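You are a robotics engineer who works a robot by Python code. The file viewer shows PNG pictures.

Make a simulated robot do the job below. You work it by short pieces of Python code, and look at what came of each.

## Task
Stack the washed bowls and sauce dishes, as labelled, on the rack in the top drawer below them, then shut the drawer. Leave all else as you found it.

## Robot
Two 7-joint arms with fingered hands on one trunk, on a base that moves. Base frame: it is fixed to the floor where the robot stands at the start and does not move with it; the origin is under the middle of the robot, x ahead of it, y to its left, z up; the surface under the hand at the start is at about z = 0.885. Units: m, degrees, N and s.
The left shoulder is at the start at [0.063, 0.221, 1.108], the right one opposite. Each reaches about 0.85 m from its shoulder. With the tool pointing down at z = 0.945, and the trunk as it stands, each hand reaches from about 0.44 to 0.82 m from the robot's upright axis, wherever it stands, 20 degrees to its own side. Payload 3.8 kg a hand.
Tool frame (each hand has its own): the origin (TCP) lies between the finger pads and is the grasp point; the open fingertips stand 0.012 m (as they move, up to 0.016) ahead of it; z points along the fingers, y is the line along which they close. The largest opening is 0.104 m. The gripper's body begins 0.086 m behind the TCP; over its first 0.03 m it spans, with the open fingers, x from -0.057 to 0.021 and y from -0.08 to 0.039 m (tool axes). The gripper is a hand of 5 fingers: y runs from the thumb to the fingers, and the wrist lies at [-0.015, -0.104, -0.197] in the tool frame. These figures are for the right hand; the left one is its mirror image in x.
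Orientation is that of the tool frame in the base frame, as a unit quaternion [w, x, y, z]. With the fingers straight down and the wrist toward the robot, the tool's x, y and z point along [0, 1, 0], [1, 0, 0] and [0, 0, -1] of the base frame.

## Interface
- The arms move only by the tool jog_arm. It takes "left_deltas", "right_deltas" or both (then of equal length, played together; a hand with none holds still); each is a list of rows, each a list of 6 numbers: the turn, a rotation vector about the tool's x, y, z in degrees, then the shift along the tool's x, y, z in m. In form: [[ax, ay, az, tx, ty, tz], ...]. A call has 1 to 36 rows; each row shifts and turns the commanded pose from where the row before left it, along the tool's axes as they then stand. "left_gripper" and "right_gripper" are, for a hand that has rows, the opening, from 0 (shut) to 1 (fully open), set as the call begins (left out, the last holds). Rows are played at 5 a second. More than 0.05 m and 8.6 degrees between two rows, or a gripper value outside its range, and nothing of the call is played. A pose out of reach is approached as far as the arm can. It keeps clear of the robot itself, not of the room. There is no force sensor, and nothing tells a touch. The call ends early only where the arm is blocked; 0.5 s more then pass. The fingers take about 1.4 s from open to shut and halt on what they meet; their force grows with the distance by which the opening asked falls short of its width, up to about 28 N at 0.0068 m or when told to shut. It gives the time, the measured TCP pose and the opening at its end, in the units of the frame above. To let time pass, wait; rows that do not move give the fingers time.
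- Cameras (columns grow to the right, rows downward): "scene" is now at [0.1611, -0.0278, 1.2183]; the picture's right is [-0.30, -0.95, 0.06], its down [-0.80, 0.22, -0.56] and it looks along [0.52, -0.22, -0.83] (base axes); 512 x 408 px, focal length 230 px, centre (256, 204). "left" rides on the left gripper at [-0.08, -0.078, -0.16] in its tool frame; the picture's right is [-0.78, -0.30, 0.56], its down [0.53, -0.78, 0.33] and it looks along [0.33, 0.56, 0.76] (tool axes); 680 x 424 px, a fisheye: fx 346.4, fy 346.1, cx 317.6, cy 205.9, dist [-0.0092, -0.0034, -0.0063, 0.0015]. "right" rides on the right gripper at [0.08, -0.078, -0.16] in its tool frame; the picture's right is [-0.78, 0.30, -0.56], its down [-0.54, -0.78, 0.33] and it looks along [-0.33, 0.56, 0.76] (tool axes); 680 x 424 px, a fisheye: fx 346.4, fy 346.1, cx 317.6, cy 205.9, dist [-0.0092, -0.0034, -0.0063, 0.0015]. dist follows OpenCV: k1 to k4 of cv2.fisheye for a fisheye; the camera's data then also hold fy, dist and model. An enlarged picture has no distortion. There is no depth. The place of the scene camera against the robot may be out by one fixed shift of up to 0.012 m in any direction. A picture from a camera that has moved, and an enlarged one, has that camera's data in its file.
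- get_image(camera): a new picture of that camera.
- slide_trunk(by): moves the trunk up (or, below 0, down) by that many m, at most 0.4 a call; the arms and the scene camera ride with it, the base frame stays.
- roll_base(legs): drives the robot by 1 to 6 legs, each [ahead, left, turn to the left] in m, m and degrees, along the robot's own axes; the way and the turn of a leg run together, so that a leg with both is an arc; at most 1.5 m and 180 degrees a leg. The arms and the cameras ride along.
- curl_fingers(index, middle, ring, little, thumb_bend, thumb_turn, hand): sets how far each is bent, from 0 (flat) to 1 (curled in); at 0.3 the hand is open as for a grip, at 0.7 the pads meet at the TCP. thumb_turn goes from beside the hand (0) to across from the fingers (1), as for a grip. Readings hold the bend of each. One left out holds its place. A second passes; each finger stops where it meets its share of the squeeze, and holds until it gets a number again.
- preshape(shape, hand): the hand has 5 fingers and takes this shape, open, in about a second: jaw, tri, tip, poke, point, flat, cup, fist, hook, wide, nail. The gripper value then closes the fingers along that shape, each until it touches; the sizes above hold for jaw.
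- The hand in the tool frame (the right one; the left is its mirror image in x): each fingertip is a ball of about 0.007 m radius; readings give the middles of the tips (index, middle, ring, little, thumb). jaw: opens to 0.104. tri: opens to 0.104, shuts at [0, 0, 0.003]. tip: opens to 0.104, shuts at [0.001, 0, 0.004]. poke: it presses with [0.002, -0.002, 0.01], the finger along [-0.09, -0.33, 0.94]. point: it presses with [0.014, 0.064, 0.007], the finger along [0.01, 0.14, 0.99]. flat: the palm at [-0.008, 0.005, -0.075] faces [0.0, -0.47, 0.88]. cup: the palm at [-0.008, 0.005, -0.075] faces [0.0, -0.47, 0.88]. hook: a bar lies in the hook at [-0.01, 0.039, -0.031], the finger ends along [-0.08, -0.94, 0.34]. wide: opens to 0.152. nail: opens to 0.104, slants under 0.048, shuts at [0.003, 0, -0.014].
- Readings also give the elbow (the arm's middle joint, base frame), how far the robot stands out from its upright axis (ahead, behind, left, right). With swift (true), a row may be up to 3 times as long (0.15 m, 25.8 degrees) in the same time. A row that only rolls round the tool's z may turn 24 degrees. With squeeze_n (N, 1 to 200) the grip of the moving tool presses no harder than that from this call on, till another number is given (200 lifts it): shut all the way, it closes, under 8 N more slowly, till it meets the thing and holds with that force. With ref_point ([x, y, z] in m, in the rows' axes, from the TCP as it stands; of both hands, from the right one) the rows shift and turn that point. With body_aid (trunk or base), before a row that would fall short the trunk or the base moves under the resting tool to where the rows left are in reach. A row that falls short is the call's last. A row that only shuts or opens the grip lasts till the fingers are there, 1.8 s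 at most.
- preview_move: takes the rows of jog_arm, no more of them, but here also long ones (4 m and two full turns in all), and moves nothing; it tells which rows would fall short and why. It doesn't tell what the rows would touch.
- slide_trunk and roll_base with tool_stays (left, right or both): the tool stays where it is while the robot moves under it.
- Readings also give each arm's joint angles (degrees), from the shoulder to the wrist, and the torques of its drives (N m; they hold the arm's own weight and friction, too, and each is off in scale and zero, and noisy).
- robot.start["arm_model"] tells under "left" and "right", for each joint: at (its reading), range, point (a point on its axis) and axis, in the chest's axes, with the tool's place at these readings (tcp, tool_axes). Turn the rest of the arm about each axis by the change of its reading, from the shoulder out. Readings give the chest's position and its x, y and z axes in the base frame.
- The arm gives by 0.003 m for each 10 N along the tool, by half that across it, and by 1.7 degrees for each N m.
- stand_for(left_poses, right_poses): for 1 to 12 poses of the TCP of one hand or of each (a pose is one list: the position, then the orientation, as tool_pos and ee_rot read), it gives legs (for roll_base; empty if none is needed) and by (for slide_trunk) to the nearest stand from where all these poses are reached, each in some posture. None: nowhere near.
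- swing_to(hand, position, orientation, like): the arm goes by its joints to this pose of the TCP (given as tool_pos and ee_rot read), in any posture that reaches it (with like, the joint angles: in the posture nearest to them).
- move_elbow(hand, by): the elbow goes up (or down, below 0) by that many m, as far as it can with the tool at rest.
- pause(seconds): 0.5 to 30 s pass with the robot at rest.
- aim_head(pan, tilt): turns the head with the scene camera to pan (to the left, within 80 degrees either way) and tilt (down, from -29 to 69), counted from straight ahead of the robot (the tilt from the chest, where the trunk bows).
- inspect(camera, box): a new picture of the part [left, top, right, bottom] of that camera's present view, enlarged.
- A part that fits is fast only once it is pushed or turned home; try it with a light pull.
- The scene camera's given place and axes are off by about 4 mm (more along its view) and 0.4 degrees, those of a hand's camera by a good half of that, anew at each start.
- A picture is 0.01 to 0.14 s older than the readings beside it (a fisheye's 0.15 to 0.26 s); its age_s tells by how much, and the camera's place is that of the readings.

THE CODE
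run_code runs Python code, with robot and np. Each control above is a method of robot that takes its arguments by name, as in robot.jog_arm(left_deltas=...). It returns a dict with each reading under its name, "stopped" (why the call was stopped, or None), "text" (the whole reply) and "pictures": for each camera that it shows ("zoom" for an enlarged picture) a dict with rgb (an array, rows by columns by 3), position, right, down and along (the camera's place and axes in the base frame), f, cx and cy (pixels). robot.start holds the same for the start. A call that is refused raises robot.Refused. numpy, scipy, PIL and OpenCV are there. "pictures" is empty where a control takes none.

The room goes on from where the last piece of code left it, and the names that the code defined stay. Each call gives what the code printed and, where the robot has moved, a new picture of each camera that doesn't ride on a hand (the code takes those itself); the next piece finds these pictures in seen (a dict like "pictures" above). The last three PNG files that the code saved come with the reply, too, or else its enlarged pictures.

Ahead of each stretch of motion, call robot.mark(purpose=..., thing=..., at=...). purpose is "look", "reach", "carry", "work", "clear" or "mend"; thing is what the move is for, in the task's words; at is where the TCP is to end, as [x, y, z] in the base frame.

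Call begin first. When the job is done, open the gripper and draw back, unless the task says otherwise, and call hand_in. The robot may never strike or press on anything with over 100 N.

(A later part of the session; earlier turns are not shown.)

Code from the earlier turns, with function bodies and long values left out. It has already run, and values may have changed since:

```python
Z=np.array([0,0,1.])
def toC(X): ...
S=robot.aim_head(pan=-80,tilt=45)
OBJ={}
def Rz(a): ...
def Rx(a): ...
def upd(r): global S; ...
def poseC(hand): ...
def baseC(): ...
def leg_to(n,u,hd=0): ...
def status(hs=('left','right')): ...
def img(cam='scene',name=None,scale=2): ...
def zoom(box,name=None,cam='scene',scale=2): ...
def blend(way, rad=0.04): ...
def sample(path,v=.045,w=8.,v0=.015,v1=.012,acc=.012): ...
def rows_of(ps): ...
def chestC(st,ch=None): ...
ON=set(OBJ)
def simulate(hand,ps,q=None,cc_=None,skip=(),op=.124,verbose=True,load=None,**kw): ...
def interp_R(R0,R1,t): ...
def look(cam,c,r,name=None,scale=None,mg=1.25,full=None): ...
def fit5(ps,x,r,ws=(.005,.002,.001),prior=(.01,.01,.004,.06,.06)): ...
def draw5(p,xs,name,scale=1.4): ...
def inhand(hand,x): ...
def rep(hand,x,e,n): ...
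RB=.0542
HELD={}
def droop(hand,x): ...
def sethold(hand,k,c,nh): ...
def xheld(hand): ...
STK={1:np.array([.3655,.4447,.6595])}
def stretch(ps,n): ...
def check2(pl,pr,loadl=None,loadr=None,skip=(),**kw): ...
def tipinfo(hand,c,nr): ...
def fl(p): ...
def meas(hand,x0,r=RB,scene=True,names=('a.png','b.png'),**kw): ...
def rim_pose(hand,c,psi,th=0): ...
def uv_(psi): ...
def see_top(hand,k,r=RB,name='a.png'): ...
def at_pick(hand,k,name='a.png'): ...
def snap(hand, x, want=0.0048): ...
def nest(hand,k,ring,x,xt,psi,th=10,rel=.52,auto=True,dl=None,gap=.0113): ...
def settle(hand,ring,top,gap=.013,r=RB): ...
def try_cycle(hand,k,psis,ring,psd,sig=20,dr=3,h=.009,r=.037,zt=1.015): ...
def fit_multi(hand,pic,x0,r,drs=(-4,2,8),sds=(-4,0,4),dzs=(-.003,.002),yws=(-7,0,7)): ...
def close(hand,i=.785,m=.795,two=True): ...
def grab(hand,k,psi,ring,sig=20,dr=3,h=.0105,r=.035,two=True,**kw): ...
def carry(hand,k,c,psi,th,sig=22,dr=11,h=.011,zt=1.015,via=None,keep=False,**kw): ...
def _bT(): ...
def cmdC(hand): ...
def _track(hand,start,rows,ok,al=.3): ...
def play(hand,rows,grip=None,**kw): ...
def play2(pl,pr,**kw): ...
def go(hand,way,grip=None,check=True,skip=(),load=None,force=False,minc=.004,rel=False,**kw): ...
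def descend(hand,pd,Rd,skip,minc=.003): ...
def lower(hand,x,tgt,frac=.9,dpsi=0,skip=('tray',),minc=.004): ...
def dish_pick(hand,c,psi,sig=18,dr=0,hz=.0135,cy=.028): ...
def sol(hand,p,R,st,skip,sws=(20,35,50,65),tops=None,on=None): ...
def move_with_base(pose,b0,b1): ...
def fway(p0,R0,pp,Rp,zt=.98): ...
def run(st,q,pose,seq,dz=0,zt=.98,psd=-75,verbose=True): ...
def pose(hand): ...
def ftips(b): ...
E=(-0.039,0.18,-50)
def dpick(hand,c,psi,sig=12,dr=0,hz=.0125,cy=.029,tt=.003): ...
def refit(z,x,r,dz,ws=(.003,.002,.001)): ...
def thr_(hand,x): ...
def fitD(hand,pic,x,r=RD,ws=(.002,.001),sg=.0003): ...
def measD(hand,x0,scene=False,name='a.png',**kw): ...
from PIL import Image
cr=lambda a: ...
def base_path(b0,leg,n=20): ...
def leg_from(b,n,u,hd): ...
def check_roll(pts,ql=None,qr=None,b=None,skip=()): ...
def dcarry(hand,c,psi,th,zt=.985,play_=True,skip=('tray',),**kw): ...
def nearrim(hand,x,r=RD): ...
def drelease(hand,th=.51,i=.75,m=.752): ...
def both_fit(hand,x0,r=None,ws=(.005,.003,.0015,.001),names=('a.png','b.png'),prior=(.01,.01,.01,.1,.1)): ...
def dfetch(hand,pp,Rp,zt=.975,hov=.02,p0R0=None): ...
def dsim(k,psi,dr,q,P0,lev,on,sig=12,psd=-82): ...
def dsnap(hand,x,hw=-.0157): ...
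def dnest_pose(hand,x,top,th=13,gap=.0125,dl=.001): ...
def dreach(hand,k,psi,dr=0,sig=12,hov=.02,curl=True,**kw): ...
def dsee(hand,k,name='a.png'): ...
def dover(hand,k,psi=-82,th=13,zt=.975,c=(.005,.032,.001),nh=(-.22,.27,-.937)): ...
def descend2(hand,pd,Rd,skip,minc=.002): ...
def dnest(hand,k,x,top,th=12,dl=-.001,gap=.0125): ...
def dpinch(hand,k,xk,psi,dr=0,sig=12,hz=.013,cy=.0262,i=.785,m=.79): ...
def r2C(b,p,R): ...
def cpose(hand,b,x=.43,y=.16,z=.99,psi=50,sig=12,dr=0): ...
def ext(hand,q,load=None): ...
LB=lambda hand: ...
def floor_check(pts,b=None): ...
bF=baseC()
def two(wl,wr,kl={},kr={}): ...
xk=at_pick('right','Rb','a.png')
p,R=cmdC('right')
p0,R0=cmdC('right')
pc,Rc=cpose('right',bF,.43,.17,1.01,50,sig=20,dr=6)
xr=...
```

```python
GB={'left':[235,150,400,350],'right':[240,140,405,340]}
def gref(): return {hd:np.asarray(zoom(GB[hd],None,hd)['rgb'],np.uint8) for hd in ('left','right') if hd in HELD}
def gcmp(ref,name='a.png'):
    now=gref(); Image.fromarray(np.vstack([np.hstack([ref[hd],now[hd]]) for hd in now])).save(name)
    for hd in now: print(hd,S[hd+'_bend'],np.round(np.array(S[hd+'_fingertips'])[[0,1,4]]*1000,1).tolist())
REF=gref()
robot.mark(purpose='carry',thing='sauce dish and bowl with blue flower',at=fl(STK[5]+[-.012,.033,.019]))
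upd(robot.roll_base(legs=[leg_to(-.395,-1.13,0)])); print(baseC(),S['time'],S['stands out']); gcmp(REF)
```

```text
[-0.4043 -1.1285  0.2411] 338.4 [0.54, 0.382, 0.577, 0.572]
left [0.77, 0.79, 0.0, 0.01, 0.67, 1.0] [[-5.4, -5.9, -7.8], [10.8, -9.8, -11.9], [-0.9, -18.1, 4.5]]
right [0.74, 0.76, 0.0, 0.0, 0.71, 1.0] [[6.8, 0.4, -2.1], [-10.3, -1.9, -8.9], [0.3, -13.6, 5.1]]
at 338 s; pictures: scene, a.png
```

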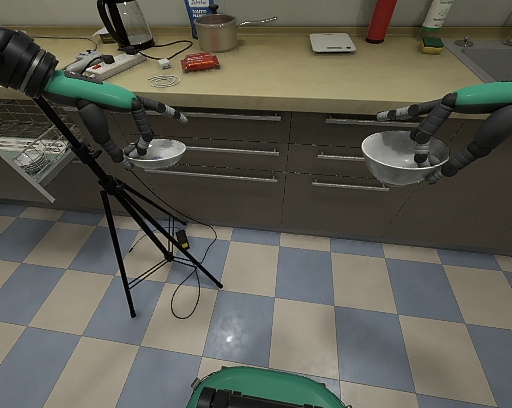

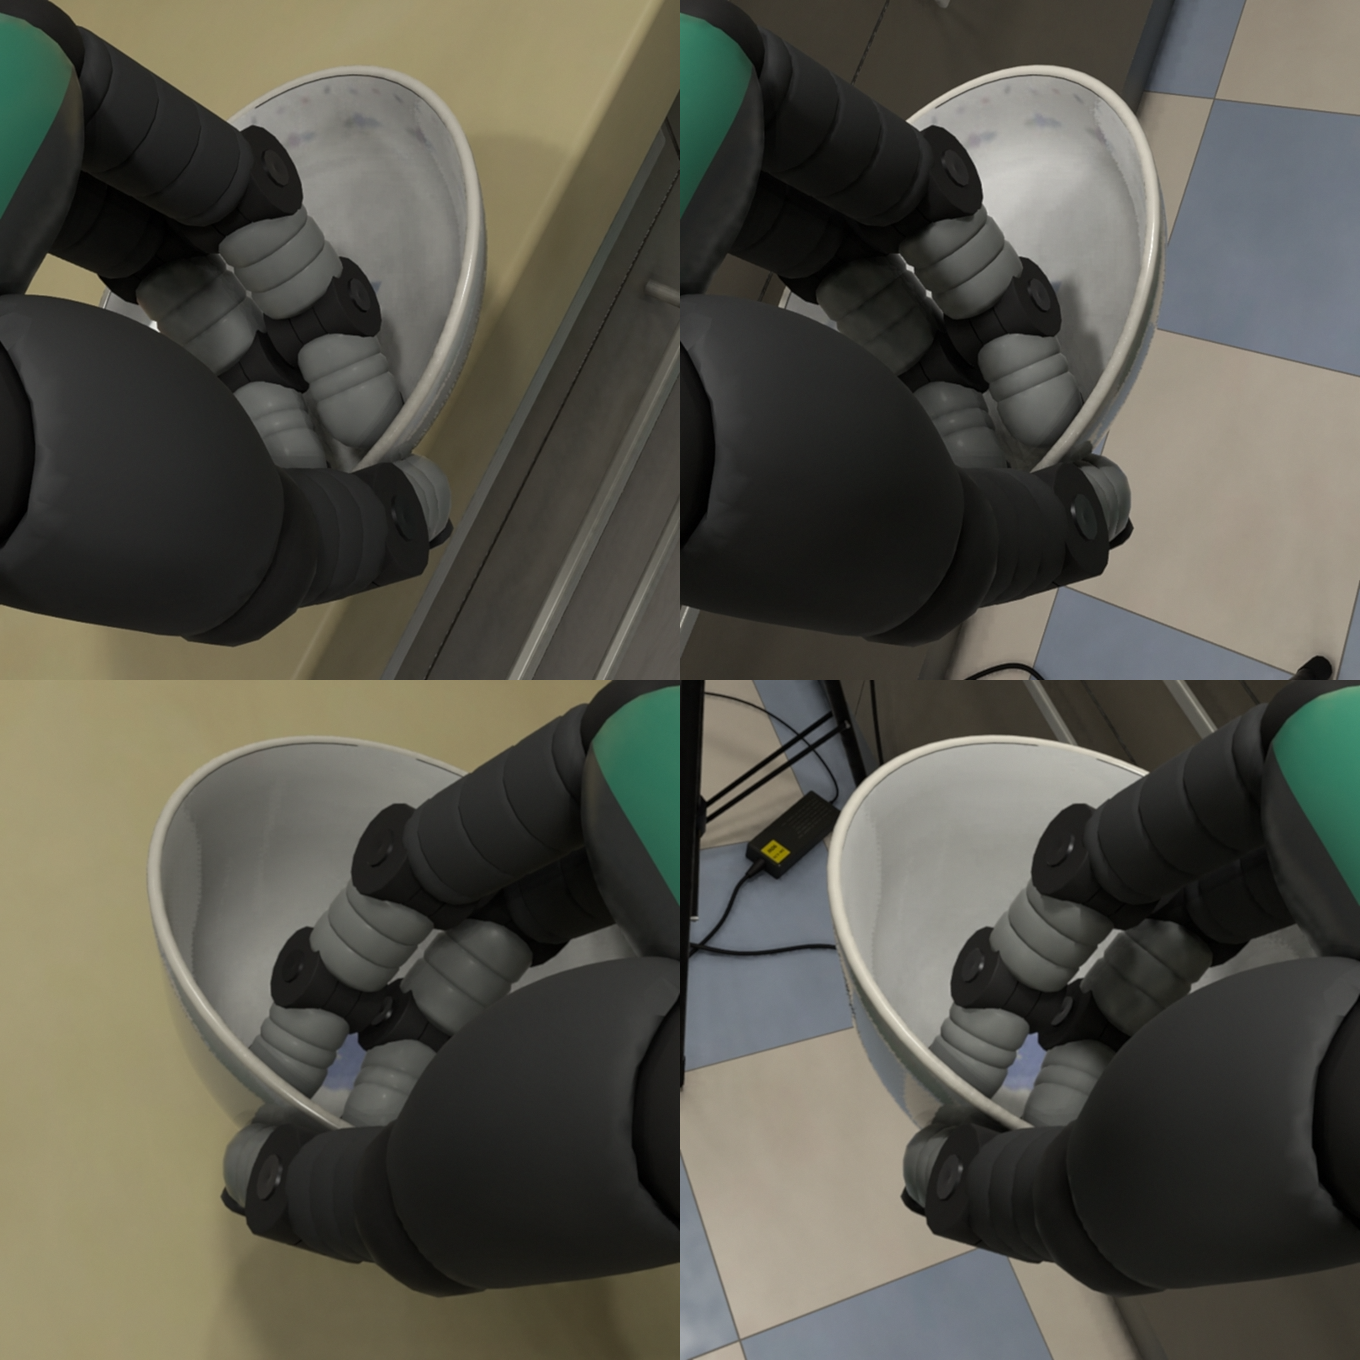

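```python
upd(robot.roll_base(legs=[leg_to(-.41,-.08,0)])); print(baseC(),S['time'],S['stands out']); gcmp(REF)
floor_check([(-.05,.18,-50)]); legs=check_roll([(-.05,.18,-50)])
```

```text
[-0.3935 -0.0808 -1.2589] 344.5 [0.539, 0.381, 0.577, 0.572]
left [0.77, 0.79, 0.0, 0.01, 0.67, 1.0] [[-5.4, -5.9, -7.8], [10.8, -9.8, -11.9], [-0.9, -18.1, 4.5]]
right [0.74, 0.76, 0.0, 0.0, 0.71, 1.0] [[6.8, 0.4, -2.1], [-10.3, -1.9, -8.9], [0.3, -13.6, 5.1]]
(-0.05, 0.18, -50) {'foot1': 0.13, 'tleg3': 0.09}
[  0.203   0.396 -48.741] drawer margin 11 {'left': (74, 'counter', 'load'), 'right': (156, 'panel', 'load')}
at 345 s; pictures: scene, a.png
```

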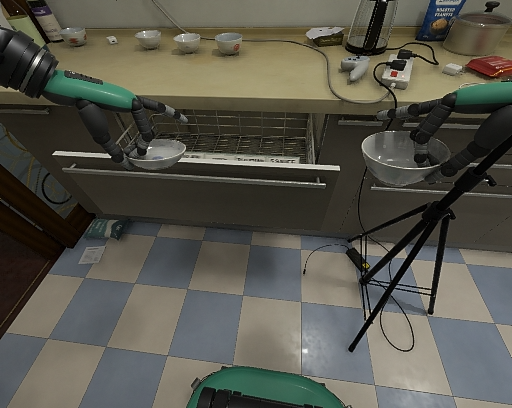

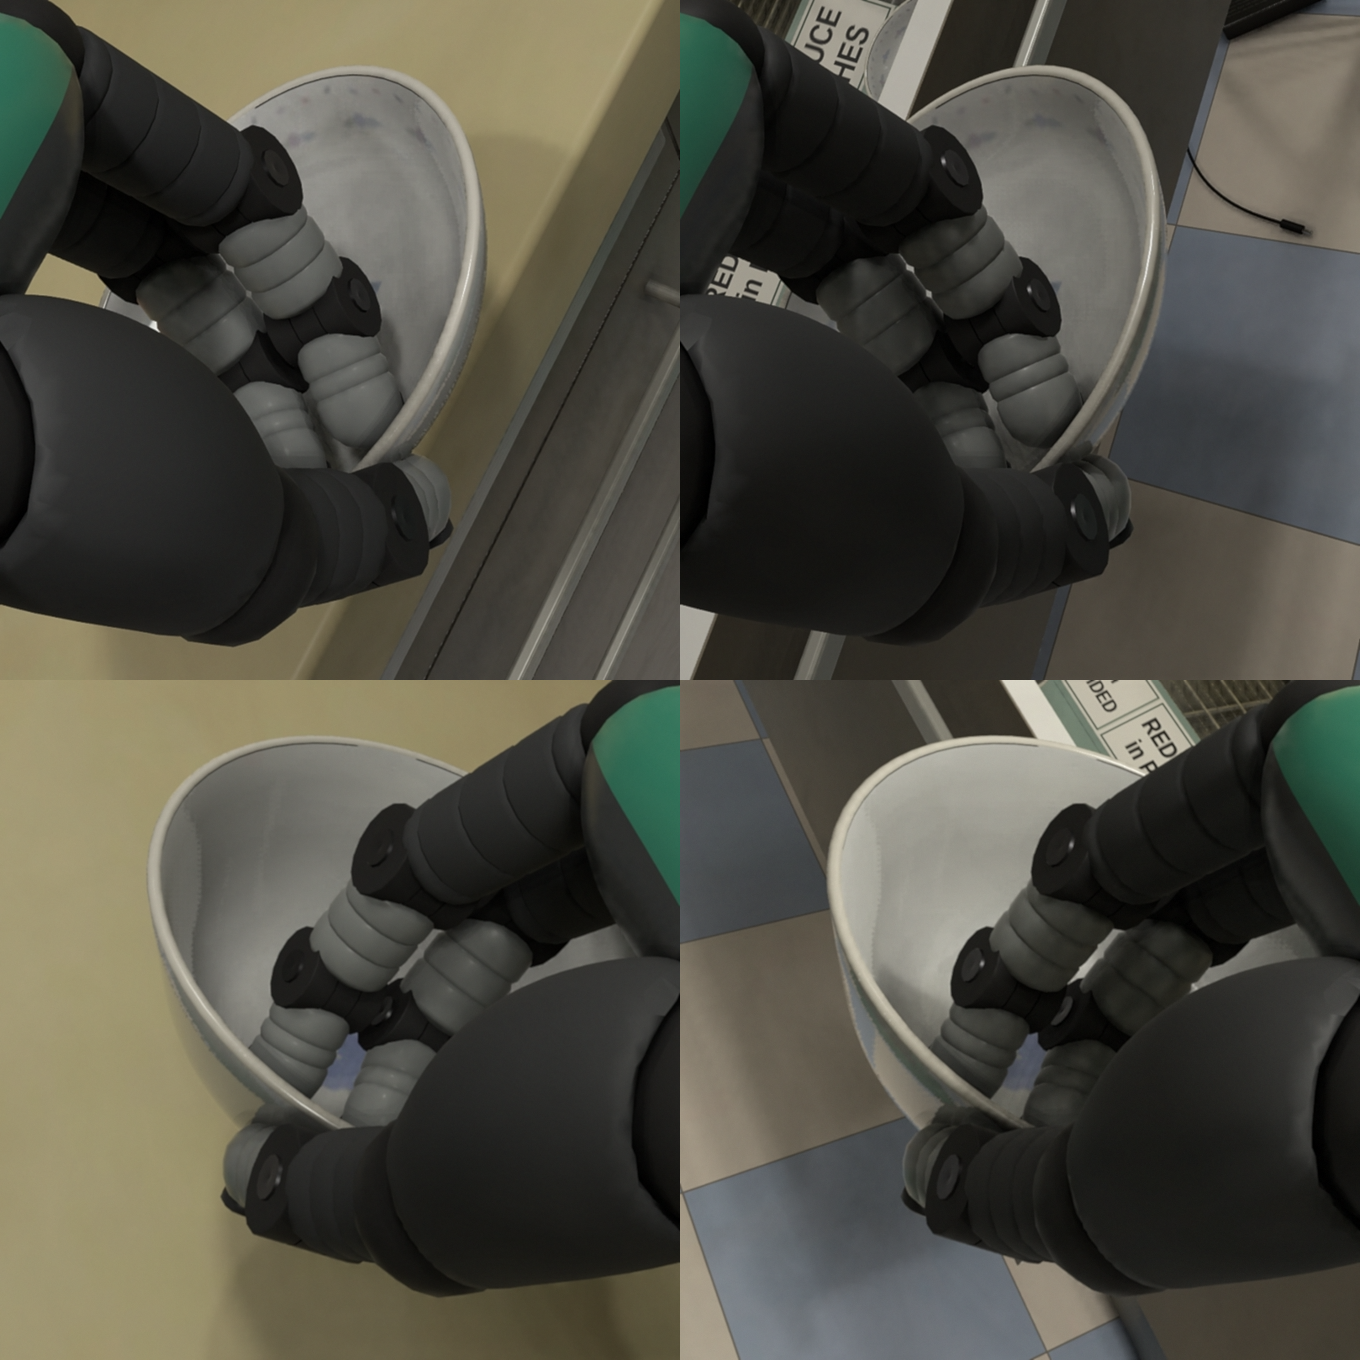

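```python
b0=baseC(); PL=cmdC('left'); PRr=cmdC('right'); qL=np.array(S['left_joint angles']); qR=np.array(S['right_joint angles'])
sethold('left','dR',(.010,.030,.000),(.04,.205,-.978)); sethold('right','Rb',(-.007,.038,-.010),(.303,.27,-.914))
for bb in ((-.01,.14,0),(-.01,.20,0),(-.01,.26,0),(-.01,.32,0),(-.025,.22,-10)):
    bb=np.array(bb,float); print(bb)
    P0=move_with_base(PL,b0,bb)
    for psi in (-88,):
        pd,Rd=rim_pose('left',STK[5]+[0,0,.018],psi,12); Rd2=Rz(psi)@Rx(-3)@Rz(-psi)@Rd
        print(' L',end=''); simulate('left',sample(blend([P0,(np.r_[pd[:2],.98],interp_R(P0[1],Rd2,.9),.085),(np.r_[pd[:2],.83],Rd2,.02),(pd,Rd2)]),v=.04),q=qL,cc_=chestC(bb),skip=('tray','s5'),load=HELD['left']['load'])
    P0=move_with_base(PRr,b0,bb)
    for psi in (55,):
        pd,Rd=rim_pose('right',STK[1]+[0,0,.025],psi,10)
        print(' R',end=''); simulate('right',sample(blend([P0,(np.r_[pd[:2],1.01],interp_R(P0[1],Rd,.9),.085),(np.r_[pd[:2],.83],Rd,.02),(pd,Rd)]),v=.04),q=qR,cc_=chestC(bb),skip=('tray','s1'),load=HELD['right']['load'])
```

```text
[-0.01  0.14  0.  ]
 L  rows 21 clear 12 panel sph 17 row 20 | load 41 sideR 17| err 0.0 | lim j4 18 | dq 7 | q [ 58.   9. -84.  87.  57. -51. -14.] elb [0.27 0.38 0.91]
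 R  rows 22 clear 14 s2 sph 26 row 21 | load 14 s2 21| err 0.1 | lim j4 18 | dq 8 | q [  74.   -4. -106.   79.   42.  -29.   57.] elb [ 0.31 -0.03  0.97]
[-0.01  0.2   0.  ]
 L  rows 23 clear 12 panel sph 17 row 22 | load 41 sideR 19| err 0.0 | lim j4 19 | dq 7 | q [ 61.  -3. -87.  75.  58. -48. -13.] elb [0.28 0.38 0.92]
 R  rows 20 clear 14 s2 sph 26 row 19 | load 14 s2 19| err 0.1 | lim j4 17 | dq 8 | q [  72.    9. -104.   91.   38.  -31.   55.] elb [ 0.31 -0.04  0.96]
[-0.01  0.26  0.  ]
 L  rows 24 clear 12 panel sph 17 row 23 | load 41 sideR 20| err 0.1 | lim j2 7 | dq 8 | q [ 62. -16. -88.  58.  62. -46. -16.] elb [0.27 0.37 0.94]
 R  rows 19 clear 14 s2 sph 26 row 18 | load 14 s2 18| err 0.1 | lim j4 16 | dq 8 | q [  70.   21. -102.  101.   38.  -31.   50.] elb [ 0.29 -0.04  0.96]
[-0.01  0.32  0.  ]
 L  rows 26 clear 17 panel sph 17 row 25 | load 41 sideR 22| err 84.2 | lim j2 0 | dq 26 | q [ 62. -23. -89.  45.  63. -46. -16.] elb [0.25 0.4  0.95]
 R  rows 18 clear 14 s2 sph 26 row 17 | load 14 s2 17| err 0.1 | lim j4 14 | dq 7 | q [ 67.  32. -99. 108.  42. -30.  41.] elb [ 0.27 -0.03  0.96]
[ -0.025   0.22  -10.   ]
 L  rows 21 clear 12 panel sph 17 row 20 | load 41 sideR 17| err 0.0 | lim j4 21 | dq 7 | q [ 60.   5. -82.  78.  55. -49.  -8.] elb [0.3  0.38 0.92]
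 R  rows 22 clear 14 s2 sph 26 row 21 | load 14 s2 21| err 0.1 | lim j4 17 | dq 7 | q [  74.    0. -106.   84.   54.  -27.   39.] elb [ 0.26 -0.03  0.97]
at 345 s; pictures: none, as the robot has not moved
```

```python
legs=check_roll([(-.018,.185,0)]); floor_check([(-.018,.185,0)])
upd(robot.roll_base(legs=legs)); upd(robot.aim_head(pan=0,tilt=48)); status(); gcmp(REF); img('scene','b.png',2)
```

```text
[0.373 0.27  1.259] drawer margin 13 {'left': (68, 'counter', 'load'), 'right': (75, 'counter', 'load')}
(-0.018, 0.185, 0) {'foot1': 0.11, 'tleg3': 0.09}
t 349.5 base [-0.014   0.1816 -0.2589] chest [0.0083 0.1831 1.1178] stopped None
left [0.42   0.4399 0.9895] y [ 0.65 -0.76 -0.  ] z [-0.13 -0.11 -0.99] open 0.0038 q [51.3, 80.5, -25.0, 116.2, 109.7, -74.7, -14.5] elb [0.104 0.688 1.082]
right [0.4193 0.0118 1.0078] y [0.67 0.74 0.1 ] z [-0.19  0.3  -0.93] open 0.0022 q [87.7, 77.9, -64.6, 118.5, 118.3, -62.2, -5.4] elb [ 0.135 -0.32   1.106]
left [0.77, 0.79, 0.0, 0.01, 0.67, 1.0] [[-5.4, -5.9, -7.8], [10.8, -9.8, -11.9], [-0.9, -18.1, 4.5]]
right [0.74, 0.76, 0.0, 0.0, 0.71, 1.0] [[6.8, 0.4, -2.1], [-10.3, -1.9, -8.9], [0.3, -13.6, 5.1]]
at 350 s; pictures: scene, a.png, b.png
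```

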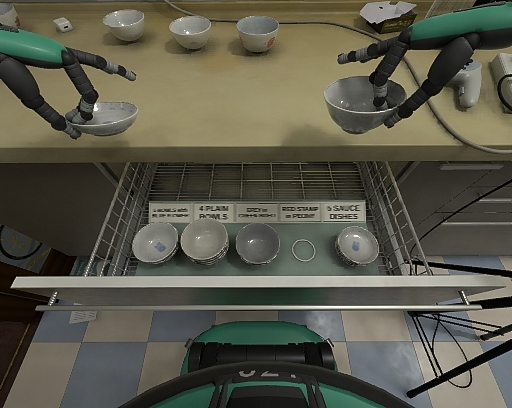

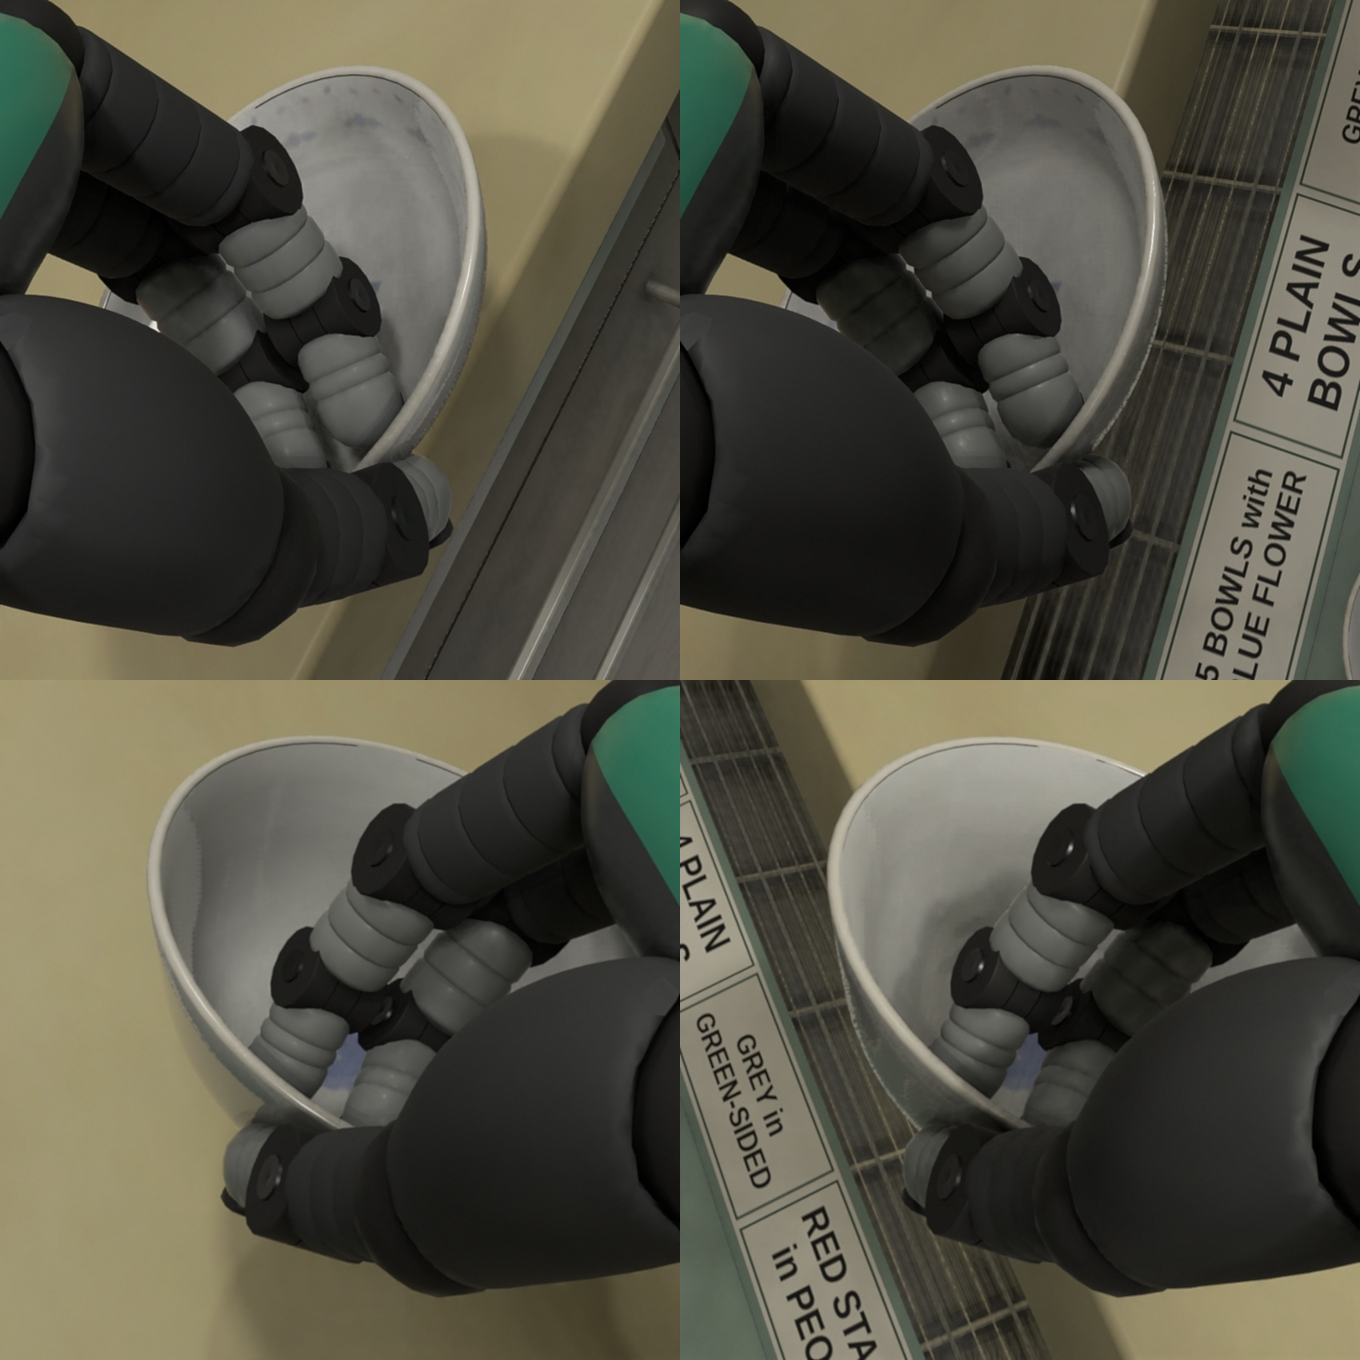

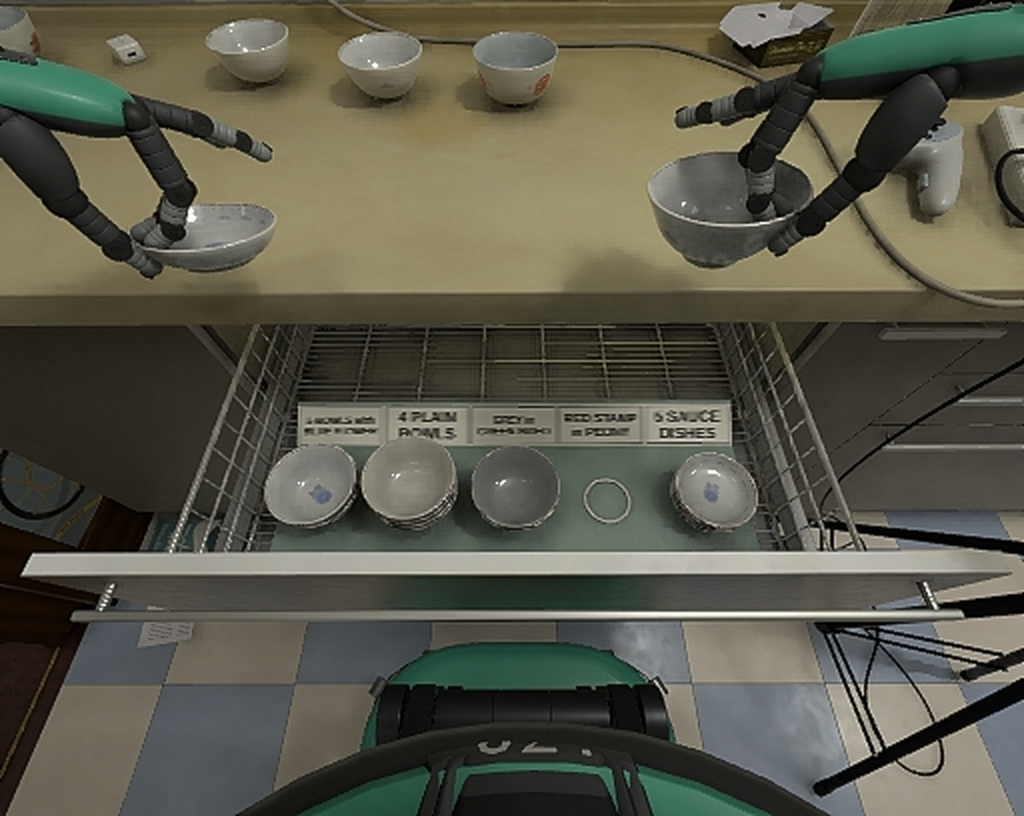

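```python
full=img('scene')
def see_stack(k,r,full=None,name=None):
    z=look('scene',STK[k][:3],r+.002,mg=1.4,full=full); xs,e,n=fit5([z],np.r_[STK[k][:3],0,0],r,ws=(.004,.002,.001),prior=(.005,.005,.004,.05,.05))
    cam=toC(z['position']); c=cam+(xs[:3]-cam)*(STK[k][2]-cam[2])/(xs[2]-cam[2])
    if name: draw5(z,[(xs,r)],name,2)
    print('stack',k,c,'free z %.4f'%xs[2],'tilt',np.degrees(xs[3:]).round(1),'e %.2f'%e,n); return c
for k,r in ((1,RB),(2,RB),(3,RB),(5,.05)): see_stack(k,r,full)
p0,R0=cmdC('left'); psi=-89; pd,Rd=rim_pose('left',STK[5]+[0,0,.05],psi,12); Rd=Rz(psi)@Rx(-4)@Rz(-psi)@Rd; print(Rd.T@Z); pd=STK[5]+[0,0,.05]-Rd@HELD['left']['c']
wl=[(np.r_[pd[0]+.005,pd[1]+.01,.93],interp_R(R0,Rd,.9),.09),(np.r_[pd[:2],.80],Rd,.02),(pd,Rd)]
p1,R1=cmdC('right'); wr=[(np.array([.50,-.22,1.025]),Rz(-22)@R1)]
a=sample(blend([(p0,R0)]+wl),v=.036,v0=.008,acc=.009); b=sample(blend([(p1,R1)]+wr),v=.03,v0=.008,acc=.009); print(len(a),len(b))
b=stretch(b,14); pr=b+[b[-1]]*(len(a)-len(b)); pl=a
print(check2(pl,pr,loadl=HELD['left']['load'],loadr=HELD['right']['load'],skip=('tray',)))
print(robot.preview_move(left_deltas=rows_of(pl),right_deltas=rows_of(pr))['text'][:600])
```

```text
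stack 1 [0.3651 0.4462 0.672 ] free z 0.6796 tilt [0.8 2.4] e 0.13 [84]
stack 2 [0.3615 0.3158 0.701 ] free z 0.7067 tilt [1.1 3.1] e 0.11 [87]
stack 3 [0.3597 0.1865 0.675 ] free z 0.6771 tilt [1.  2.1] e 0.06 [85]
stack 5 [ 0.3604 -0.0723  0.6575] free z 0.6546 tilt [-0.1 -0.2] e 0.08 [90]
[-0.0289 -0.003  -0.9996]
24 12
  rows 23 clear 19 sideR sph 35 row 22 | load 15 s5 22| err 0.1 | lim j4 20 | dq 6 | q [ 60.   1. -82.  80.  60. -54. -15.] elb [0.27 0.38 0.93]
  rows 23 clear 100 pad sph 35 row 12 | load 62 pad 12| err 0.2 | lim j4 26 | dq 4 | q [ 88.  84. -63.  86. 121. -72. -19.] elb [ 0.11 -0.33  1.11]
  between 134 row 15
True
every row is in reach
left fingertips at the last pose, as now bent (base frame): [[0.33, -0.114, 0.714], [0.346, -0.114, 0.718], [0.346, -0.223, 0.728], [0.371, -0.207, 0.741], [0.336, -0.103, 0.701]]
right fingertips at the last pose, as now bent (base frame): [[0.437, -0.323, 1.027], [0.439, -0.341, 1.027], [0.544, -0.346, 1.046], [0.525, -0.373, 1.046], [0.425, -0.329, 1.017]]
at 350 s; pictures: scene, 913_zoom.png, 914_zoom.png, 915_zoom.png
```

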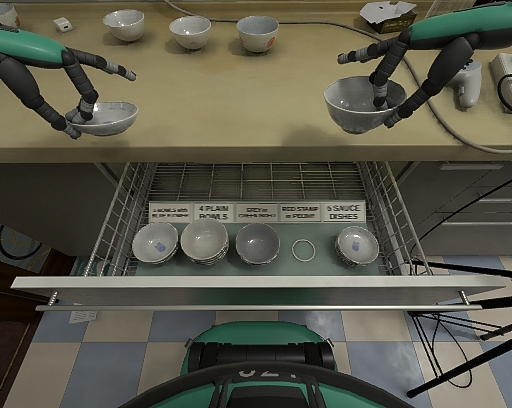

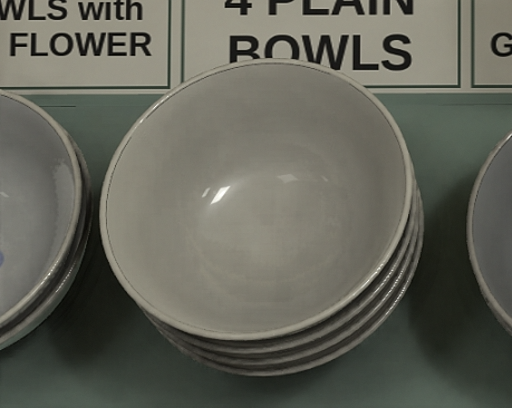

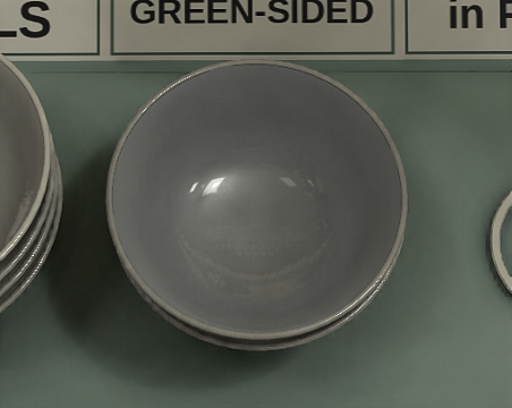

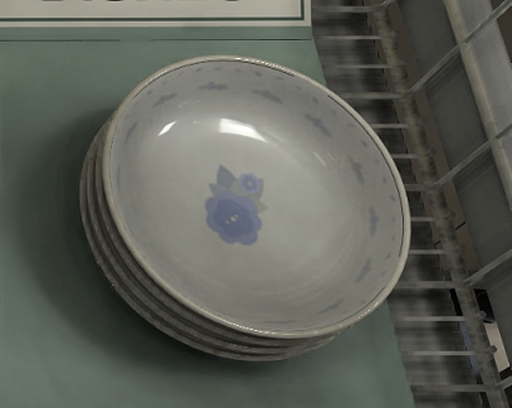

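```python
wr=[(np.array([.48,-.175,1.02]),Rz(-15)@R1)]
b=stretch(sample(blend([(p1,R1)]+wr),v=.03,v0=.008,acc=.009),13); pr=b+[b[-1]]*(len(a)-len(b))
robot.mark(purpose='carry',thing='sauce dish',at=fl(STK[5]+[-.012,.033,.019]))
if check2(pl,pr,loadl=HELD['left']['load'],loadr=HELD['right']['load'],skip=('tray',)):
    play2(pl,pr); status(); print(S['left_bend'],np.round(np.array(S['left_fingertips'])[[0,1,4]]*1000,1).tolist())
    x=meas('left',xheld('left'),r=.0498,drs=(-5,7),sds=(-6,8)); xt=see_top('left',5,r=.05,name='c.png'); y2=dsnap('left',x)
```

```text
rows 23 clear 19 sideR sph 35 row 22 | load 15 s5 22| err 0.1 | lim j4 20 | dq 6 | q [ 60.   1. -82.  80.  60. -54. -15.] elb [0.27 0.38 0.93]
  rows 23 clear 113 pad sph 38 row 11 | load 79 counter 1| err 0.2 | lim j4 26 | dq 3 | q [ 88.  85. -63.  93. 124. -71. -20.] elb [ 0.1  -0.33  1.11]
  between 87 row 15
   track left [ 3.2  2.  -3.7] [0.35 0.02 0.6 ]
   track right [ 4.5  4.8 -0.4] [ 0.11 -0.13  0.53]
t 354.6 base [-0.014   0.1816 -0.2589] chest [0.0082 0.1828 1.1181] stopped None
left [ 0.3537 -0.0392  0.7042] y [ 0.03 -1.   -0.01] z [-0.03  0.01 -1.  ] open 0.0 q [59.5, 0.9, -80.9, 80.4, 58.9, -54.6, -15.1] elb [0.271 0.378 0.922]
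right [ 0.4845 -0.1702  1.0196] y [0.83 0.54 0.1 ] z [-0.11  0.34 -0.93] open 0.0022 q [84.5, 83.6, -60.2, 93.1, 123.0, -71.1, -20.0] elb [ 0.11  -0.326  1.108]
[0.77, 0.8, 0.0, 0.01, 0.67, 1.0] [[-5.5, -5.1, -8.7], [8.8, -11.2, -17.1], [-0.6, -13.2, 2.8]]
droop 13.8 side -8.7 score 5 rim [ 0.3617 -0.0735  0.7126] tilt [14.  -8.4] in hand [ 6.8 34.4 -8.9] [-0.178  0.229 -0.957] e 0.07 [10]
i h -7.0 r 40.8 | m h -2.9 r 46.3 | r h 24.4 r 65.2 | l h 28.2 r 62.2 | t h -20.7 r 45.0 | 
  scene droop 13.2 side -4.4 rim [ 0.3619 -0.074   0.7124] tilt [13.4 -4. ] in hand [ 6.9 34.9 -8.8] [-0.104  0.22  -0.97 ] e 0.24 [18]
top of 5 [ 0.3615 -0.0715  0.6575] was [ 0.361  -0.071   0.6575] e 0.08 [20]
snap 7.8 [ 0.3649 -0.0775  0.7067] i h -2.0 r 46.7 | m h 2.1 r 51.7 | r h 29.5 r 59.3 | l h 33.2 r 57.3 | t h -15.7 r 50.9 |
at 355 s; pictures: scene, a.png, b.png, c.png
```

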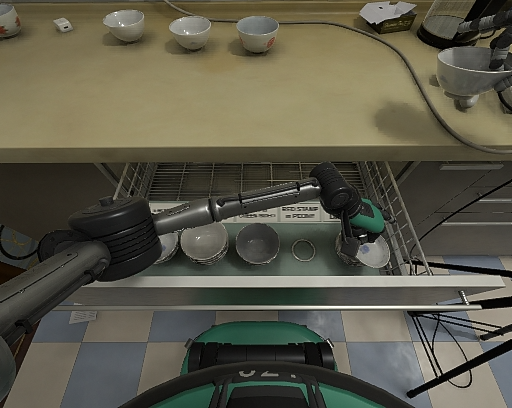

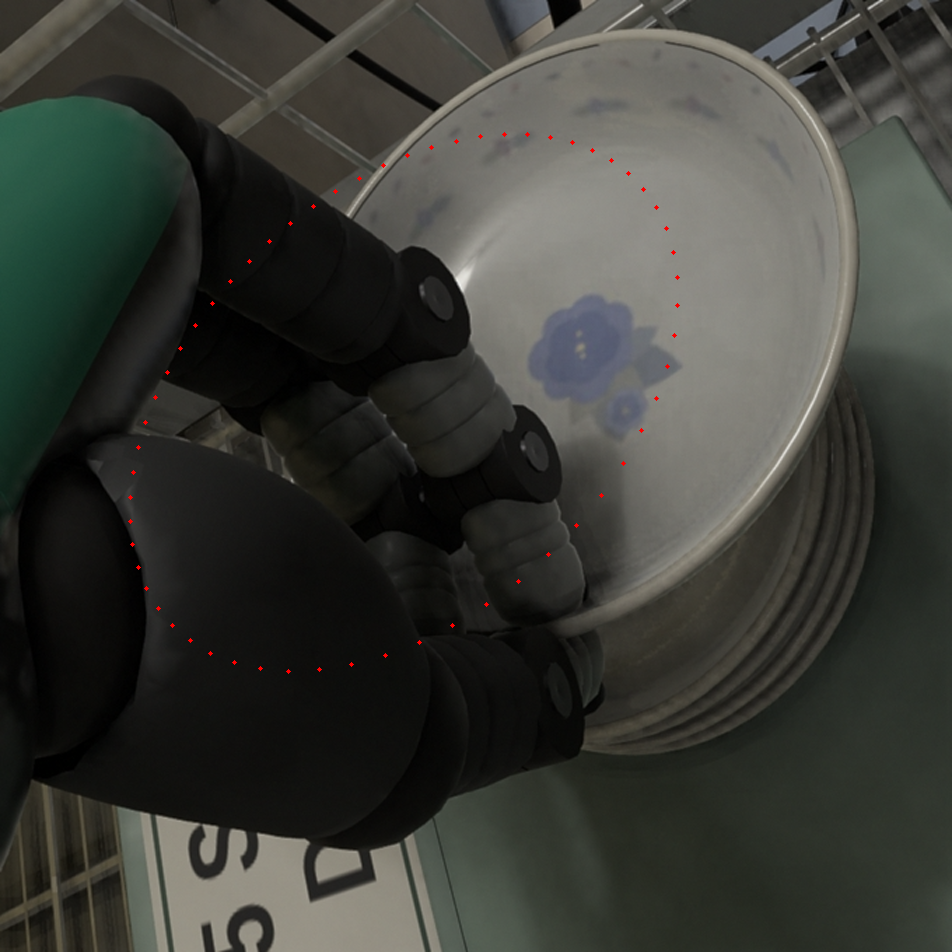

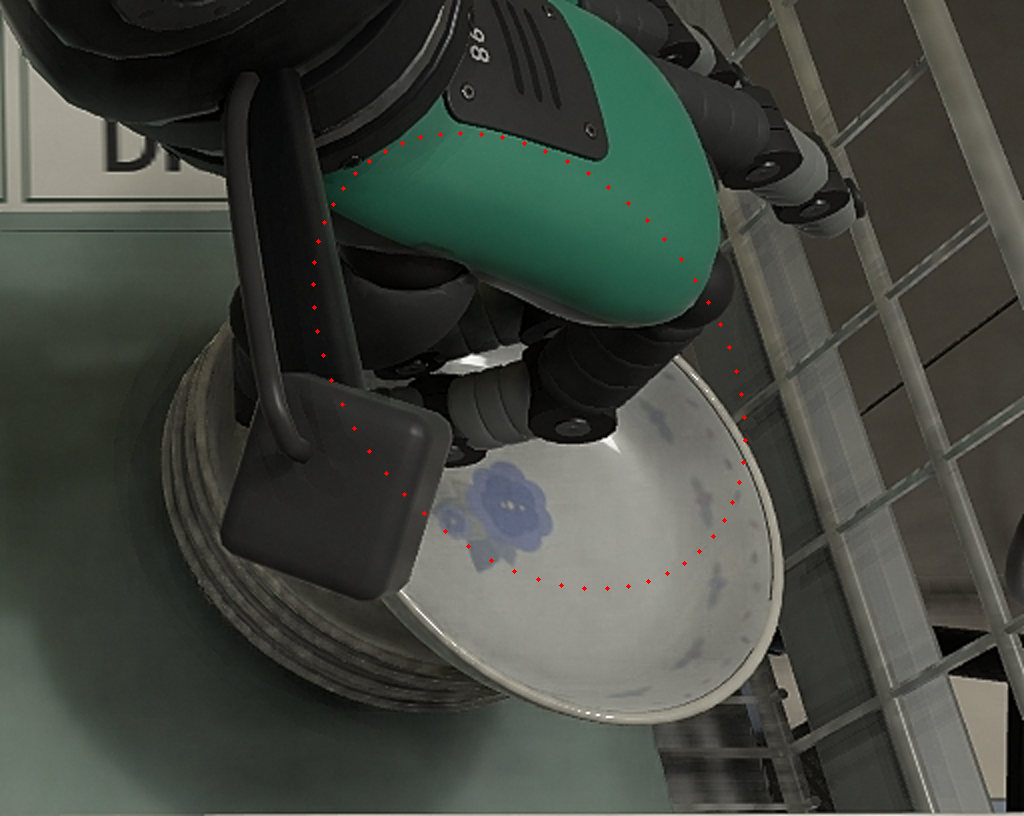

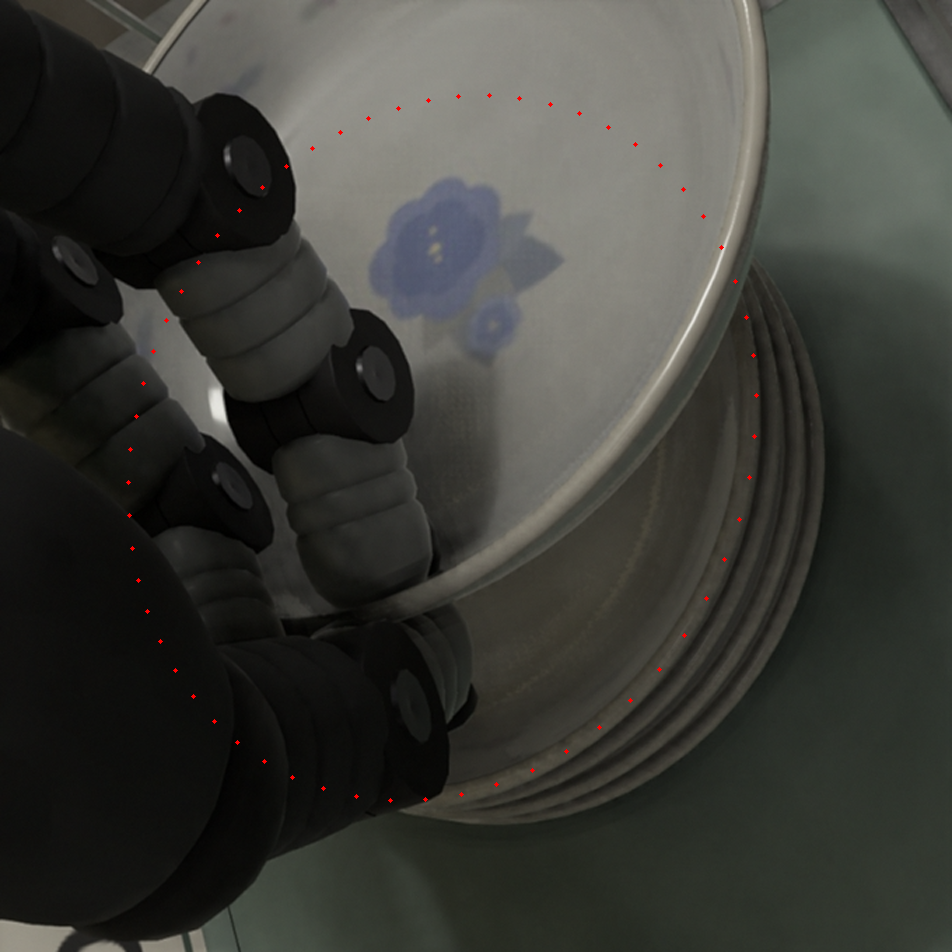

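```python
p,R=poseC('left'); x0=np.r_[p+R@np.array([-.02,.028,-.005]),np.radians(10),0]
a=look('left',x0[:3],.056,mg=1.45); xx,e,n,sc=fit_multi('left',a,x0,.0498,drs=(-12,0,14),sds=(-14,14),yws=(-12,12)); print(droop('left',xx),'score %.0f'%sc,end=' '); rep('left',xx,e,n); tipinfo('left',*inhand('left',xx))
b_=look('scene',xx[:3]-[0,0,.006],.052,mg=1.7)
y,e,n=fit5([a,b_],xx,.05,ws=(.003,.0015,.001),prior=(.006,.006,.006,.1,.1)); print(droop('left',y),end=' '); rep('left',y,e,n); tipinfo('left',*inhand('left',y))
draw5(a,[(xx,.0498)],'a.png'); draw5(b_,[(y,.05)],'b.png',2); print(S['time'])
z=look('right',y[:3],.07,name='c.png'); print(z is None)
```

```text
droop 8.7 side 4.3 score 50 rim [ 0.3371 -0.0748  0.7077] tilt [8.6 4.6] in hand [-17.7  35.1  -3.3] [ 0.047  0.143 -0.989] e 0.06 [55]
i h 0.2 r 42.4 | m h 8.3 r 54.5 | r h 32.1 r 76.4 | l h 42.4 r 77.5 | t h -12.1 r 50.2 | 
droop 8.6 side 4.4 rim [ 0.3374 -0.0753  0.7069] tilt [8.5 4.7] in hand [-17.4  35.7  -2.5] [ 0.048  0.141 -0.989] e 0.06 [55, 8]
i h 1.0 r 42.9 | m h 9.1 r 54.9 | r h 32.8 r 75.7 | l h 43.1 r 76.9 | t h -11.3 r 50.7 | 
354.6
False
at 355 s; pictures: a.png, b.png, c.png
```

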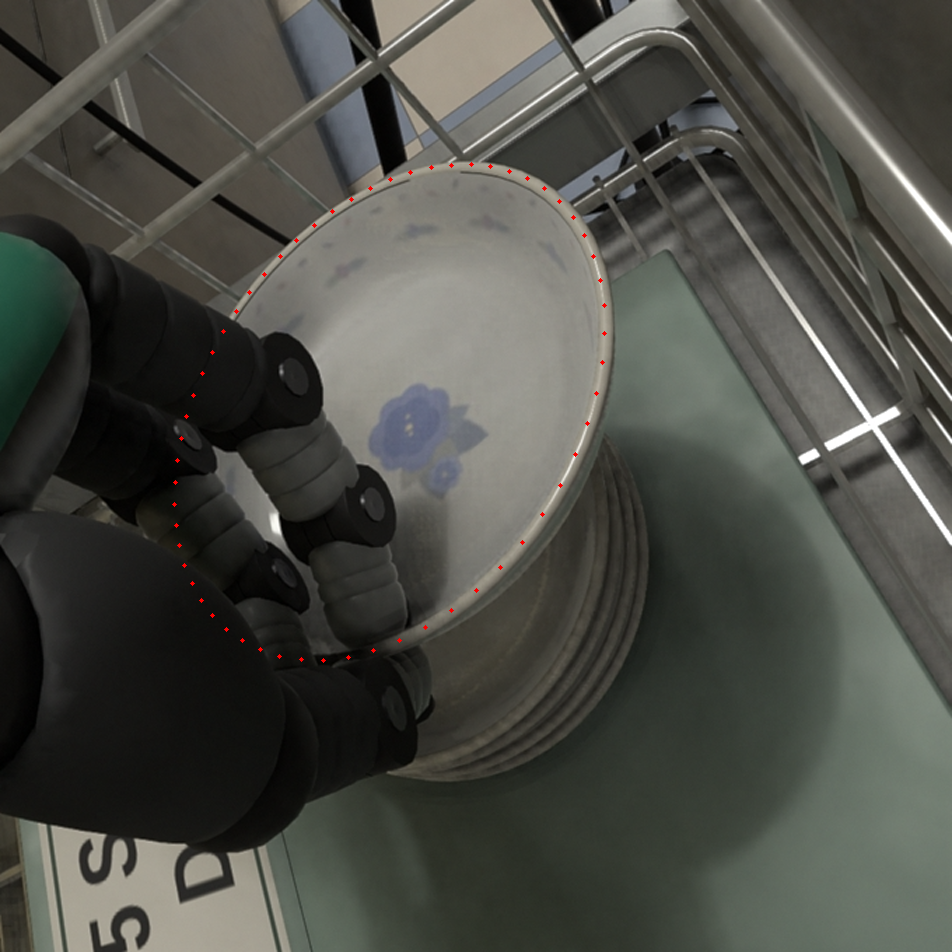

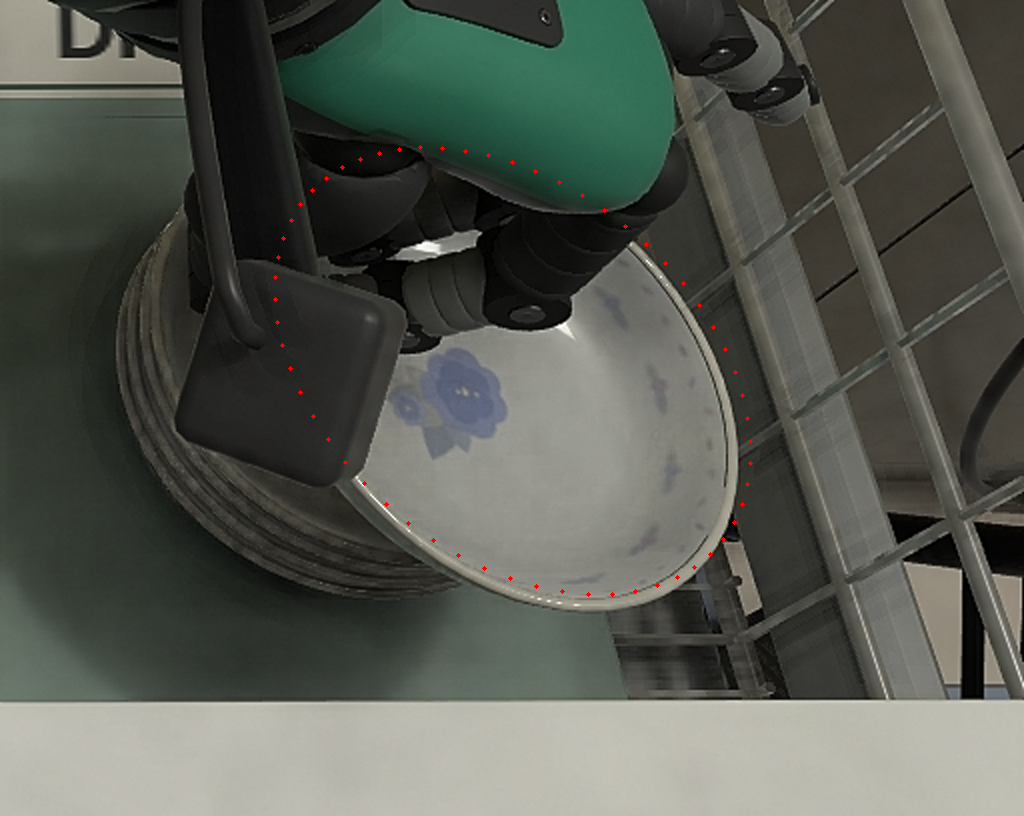

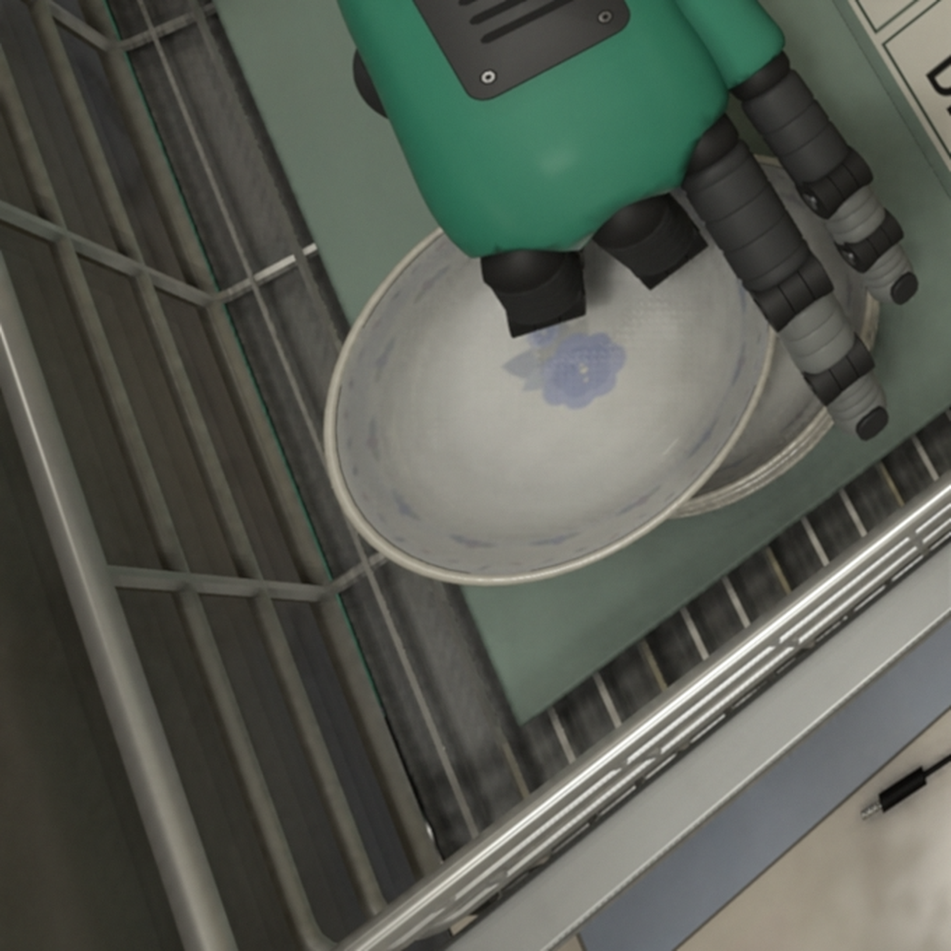

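```python
c_=look('right',xx[:3],.052,mg=1.5); y0=dsnap('left',xx)
for nm,ps in (('scene',[b_]),('right',[c_]),('all',[a,b_,c_])):
    y,e,n=fit5(ps,y0,.05,ws=(.004,.002,.001),prior=(.004,.004,.004,.05,.05)); print(nm,droop('left',y),end=' '); rep('left',y,e,n)
tipinfo('left',*inhand('left',y)); draw5(a,[(y,.05)],'a.png'); draw5(b_,[(y,.05)],'b.png',2); draw5(c_,[(y,.05)],'c.png')
top=np.array([.361,-.0716,.6575]); pd,Rd=dnest_pose('left',y,top,11.5,.0125,-.001); print(pd,poseC('left')[0],cmdC('left')[0])
```

```text
snap -5.3 [ 0.3355 -0.0719  0.7119] i h -3.4 r 39.6 | m h 4.7 r 52.3 | r h 28.5 r 80.3 | l h 38.8 r 80.8 | t h -15.7 r 47.6 | 
scene droop 12.6 side 1.3 rim [ 0.3355 -0.0728  0.7097] tilt [12.5  1.7] in hand [-19.3  33.1  -5.2] [-0.005  0.209 -0.978] e 0.06 [47]
right droop 9.5 side 3.9 rim [ 0.3359 -0.0725  0.7062] tilt [9.4 4.1] in hand [-18.8  32.8  -1.8] [ 0.039  0.156 -0.987] e 0.03 [59]
all droop 12.0 side 1.6 rim [ 0.336  -0.0731  0.7085] tilt [12.  2.] in hand [-18.7  33.4  -4.1] [-0.     0.199 -0.98 ] e 0.20 [31, 47, 54]
i h -3.1 r 40.8 | m h 3.9 r 53.9 | r h 32.5 r 78.1 | l h 40.7 r 80.0 | t h -16.0 r 47.8 | 
turn 5.8 rim centre above top 18.7 far rim 8.7
[ 0.3801 -0.0372  0.673 ] [ 0.3537 -0.0392  0.7042] [ 0.3515 -0.0406  0.7068]
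at 355 s; pictures: a.png, b.png, c.png
```

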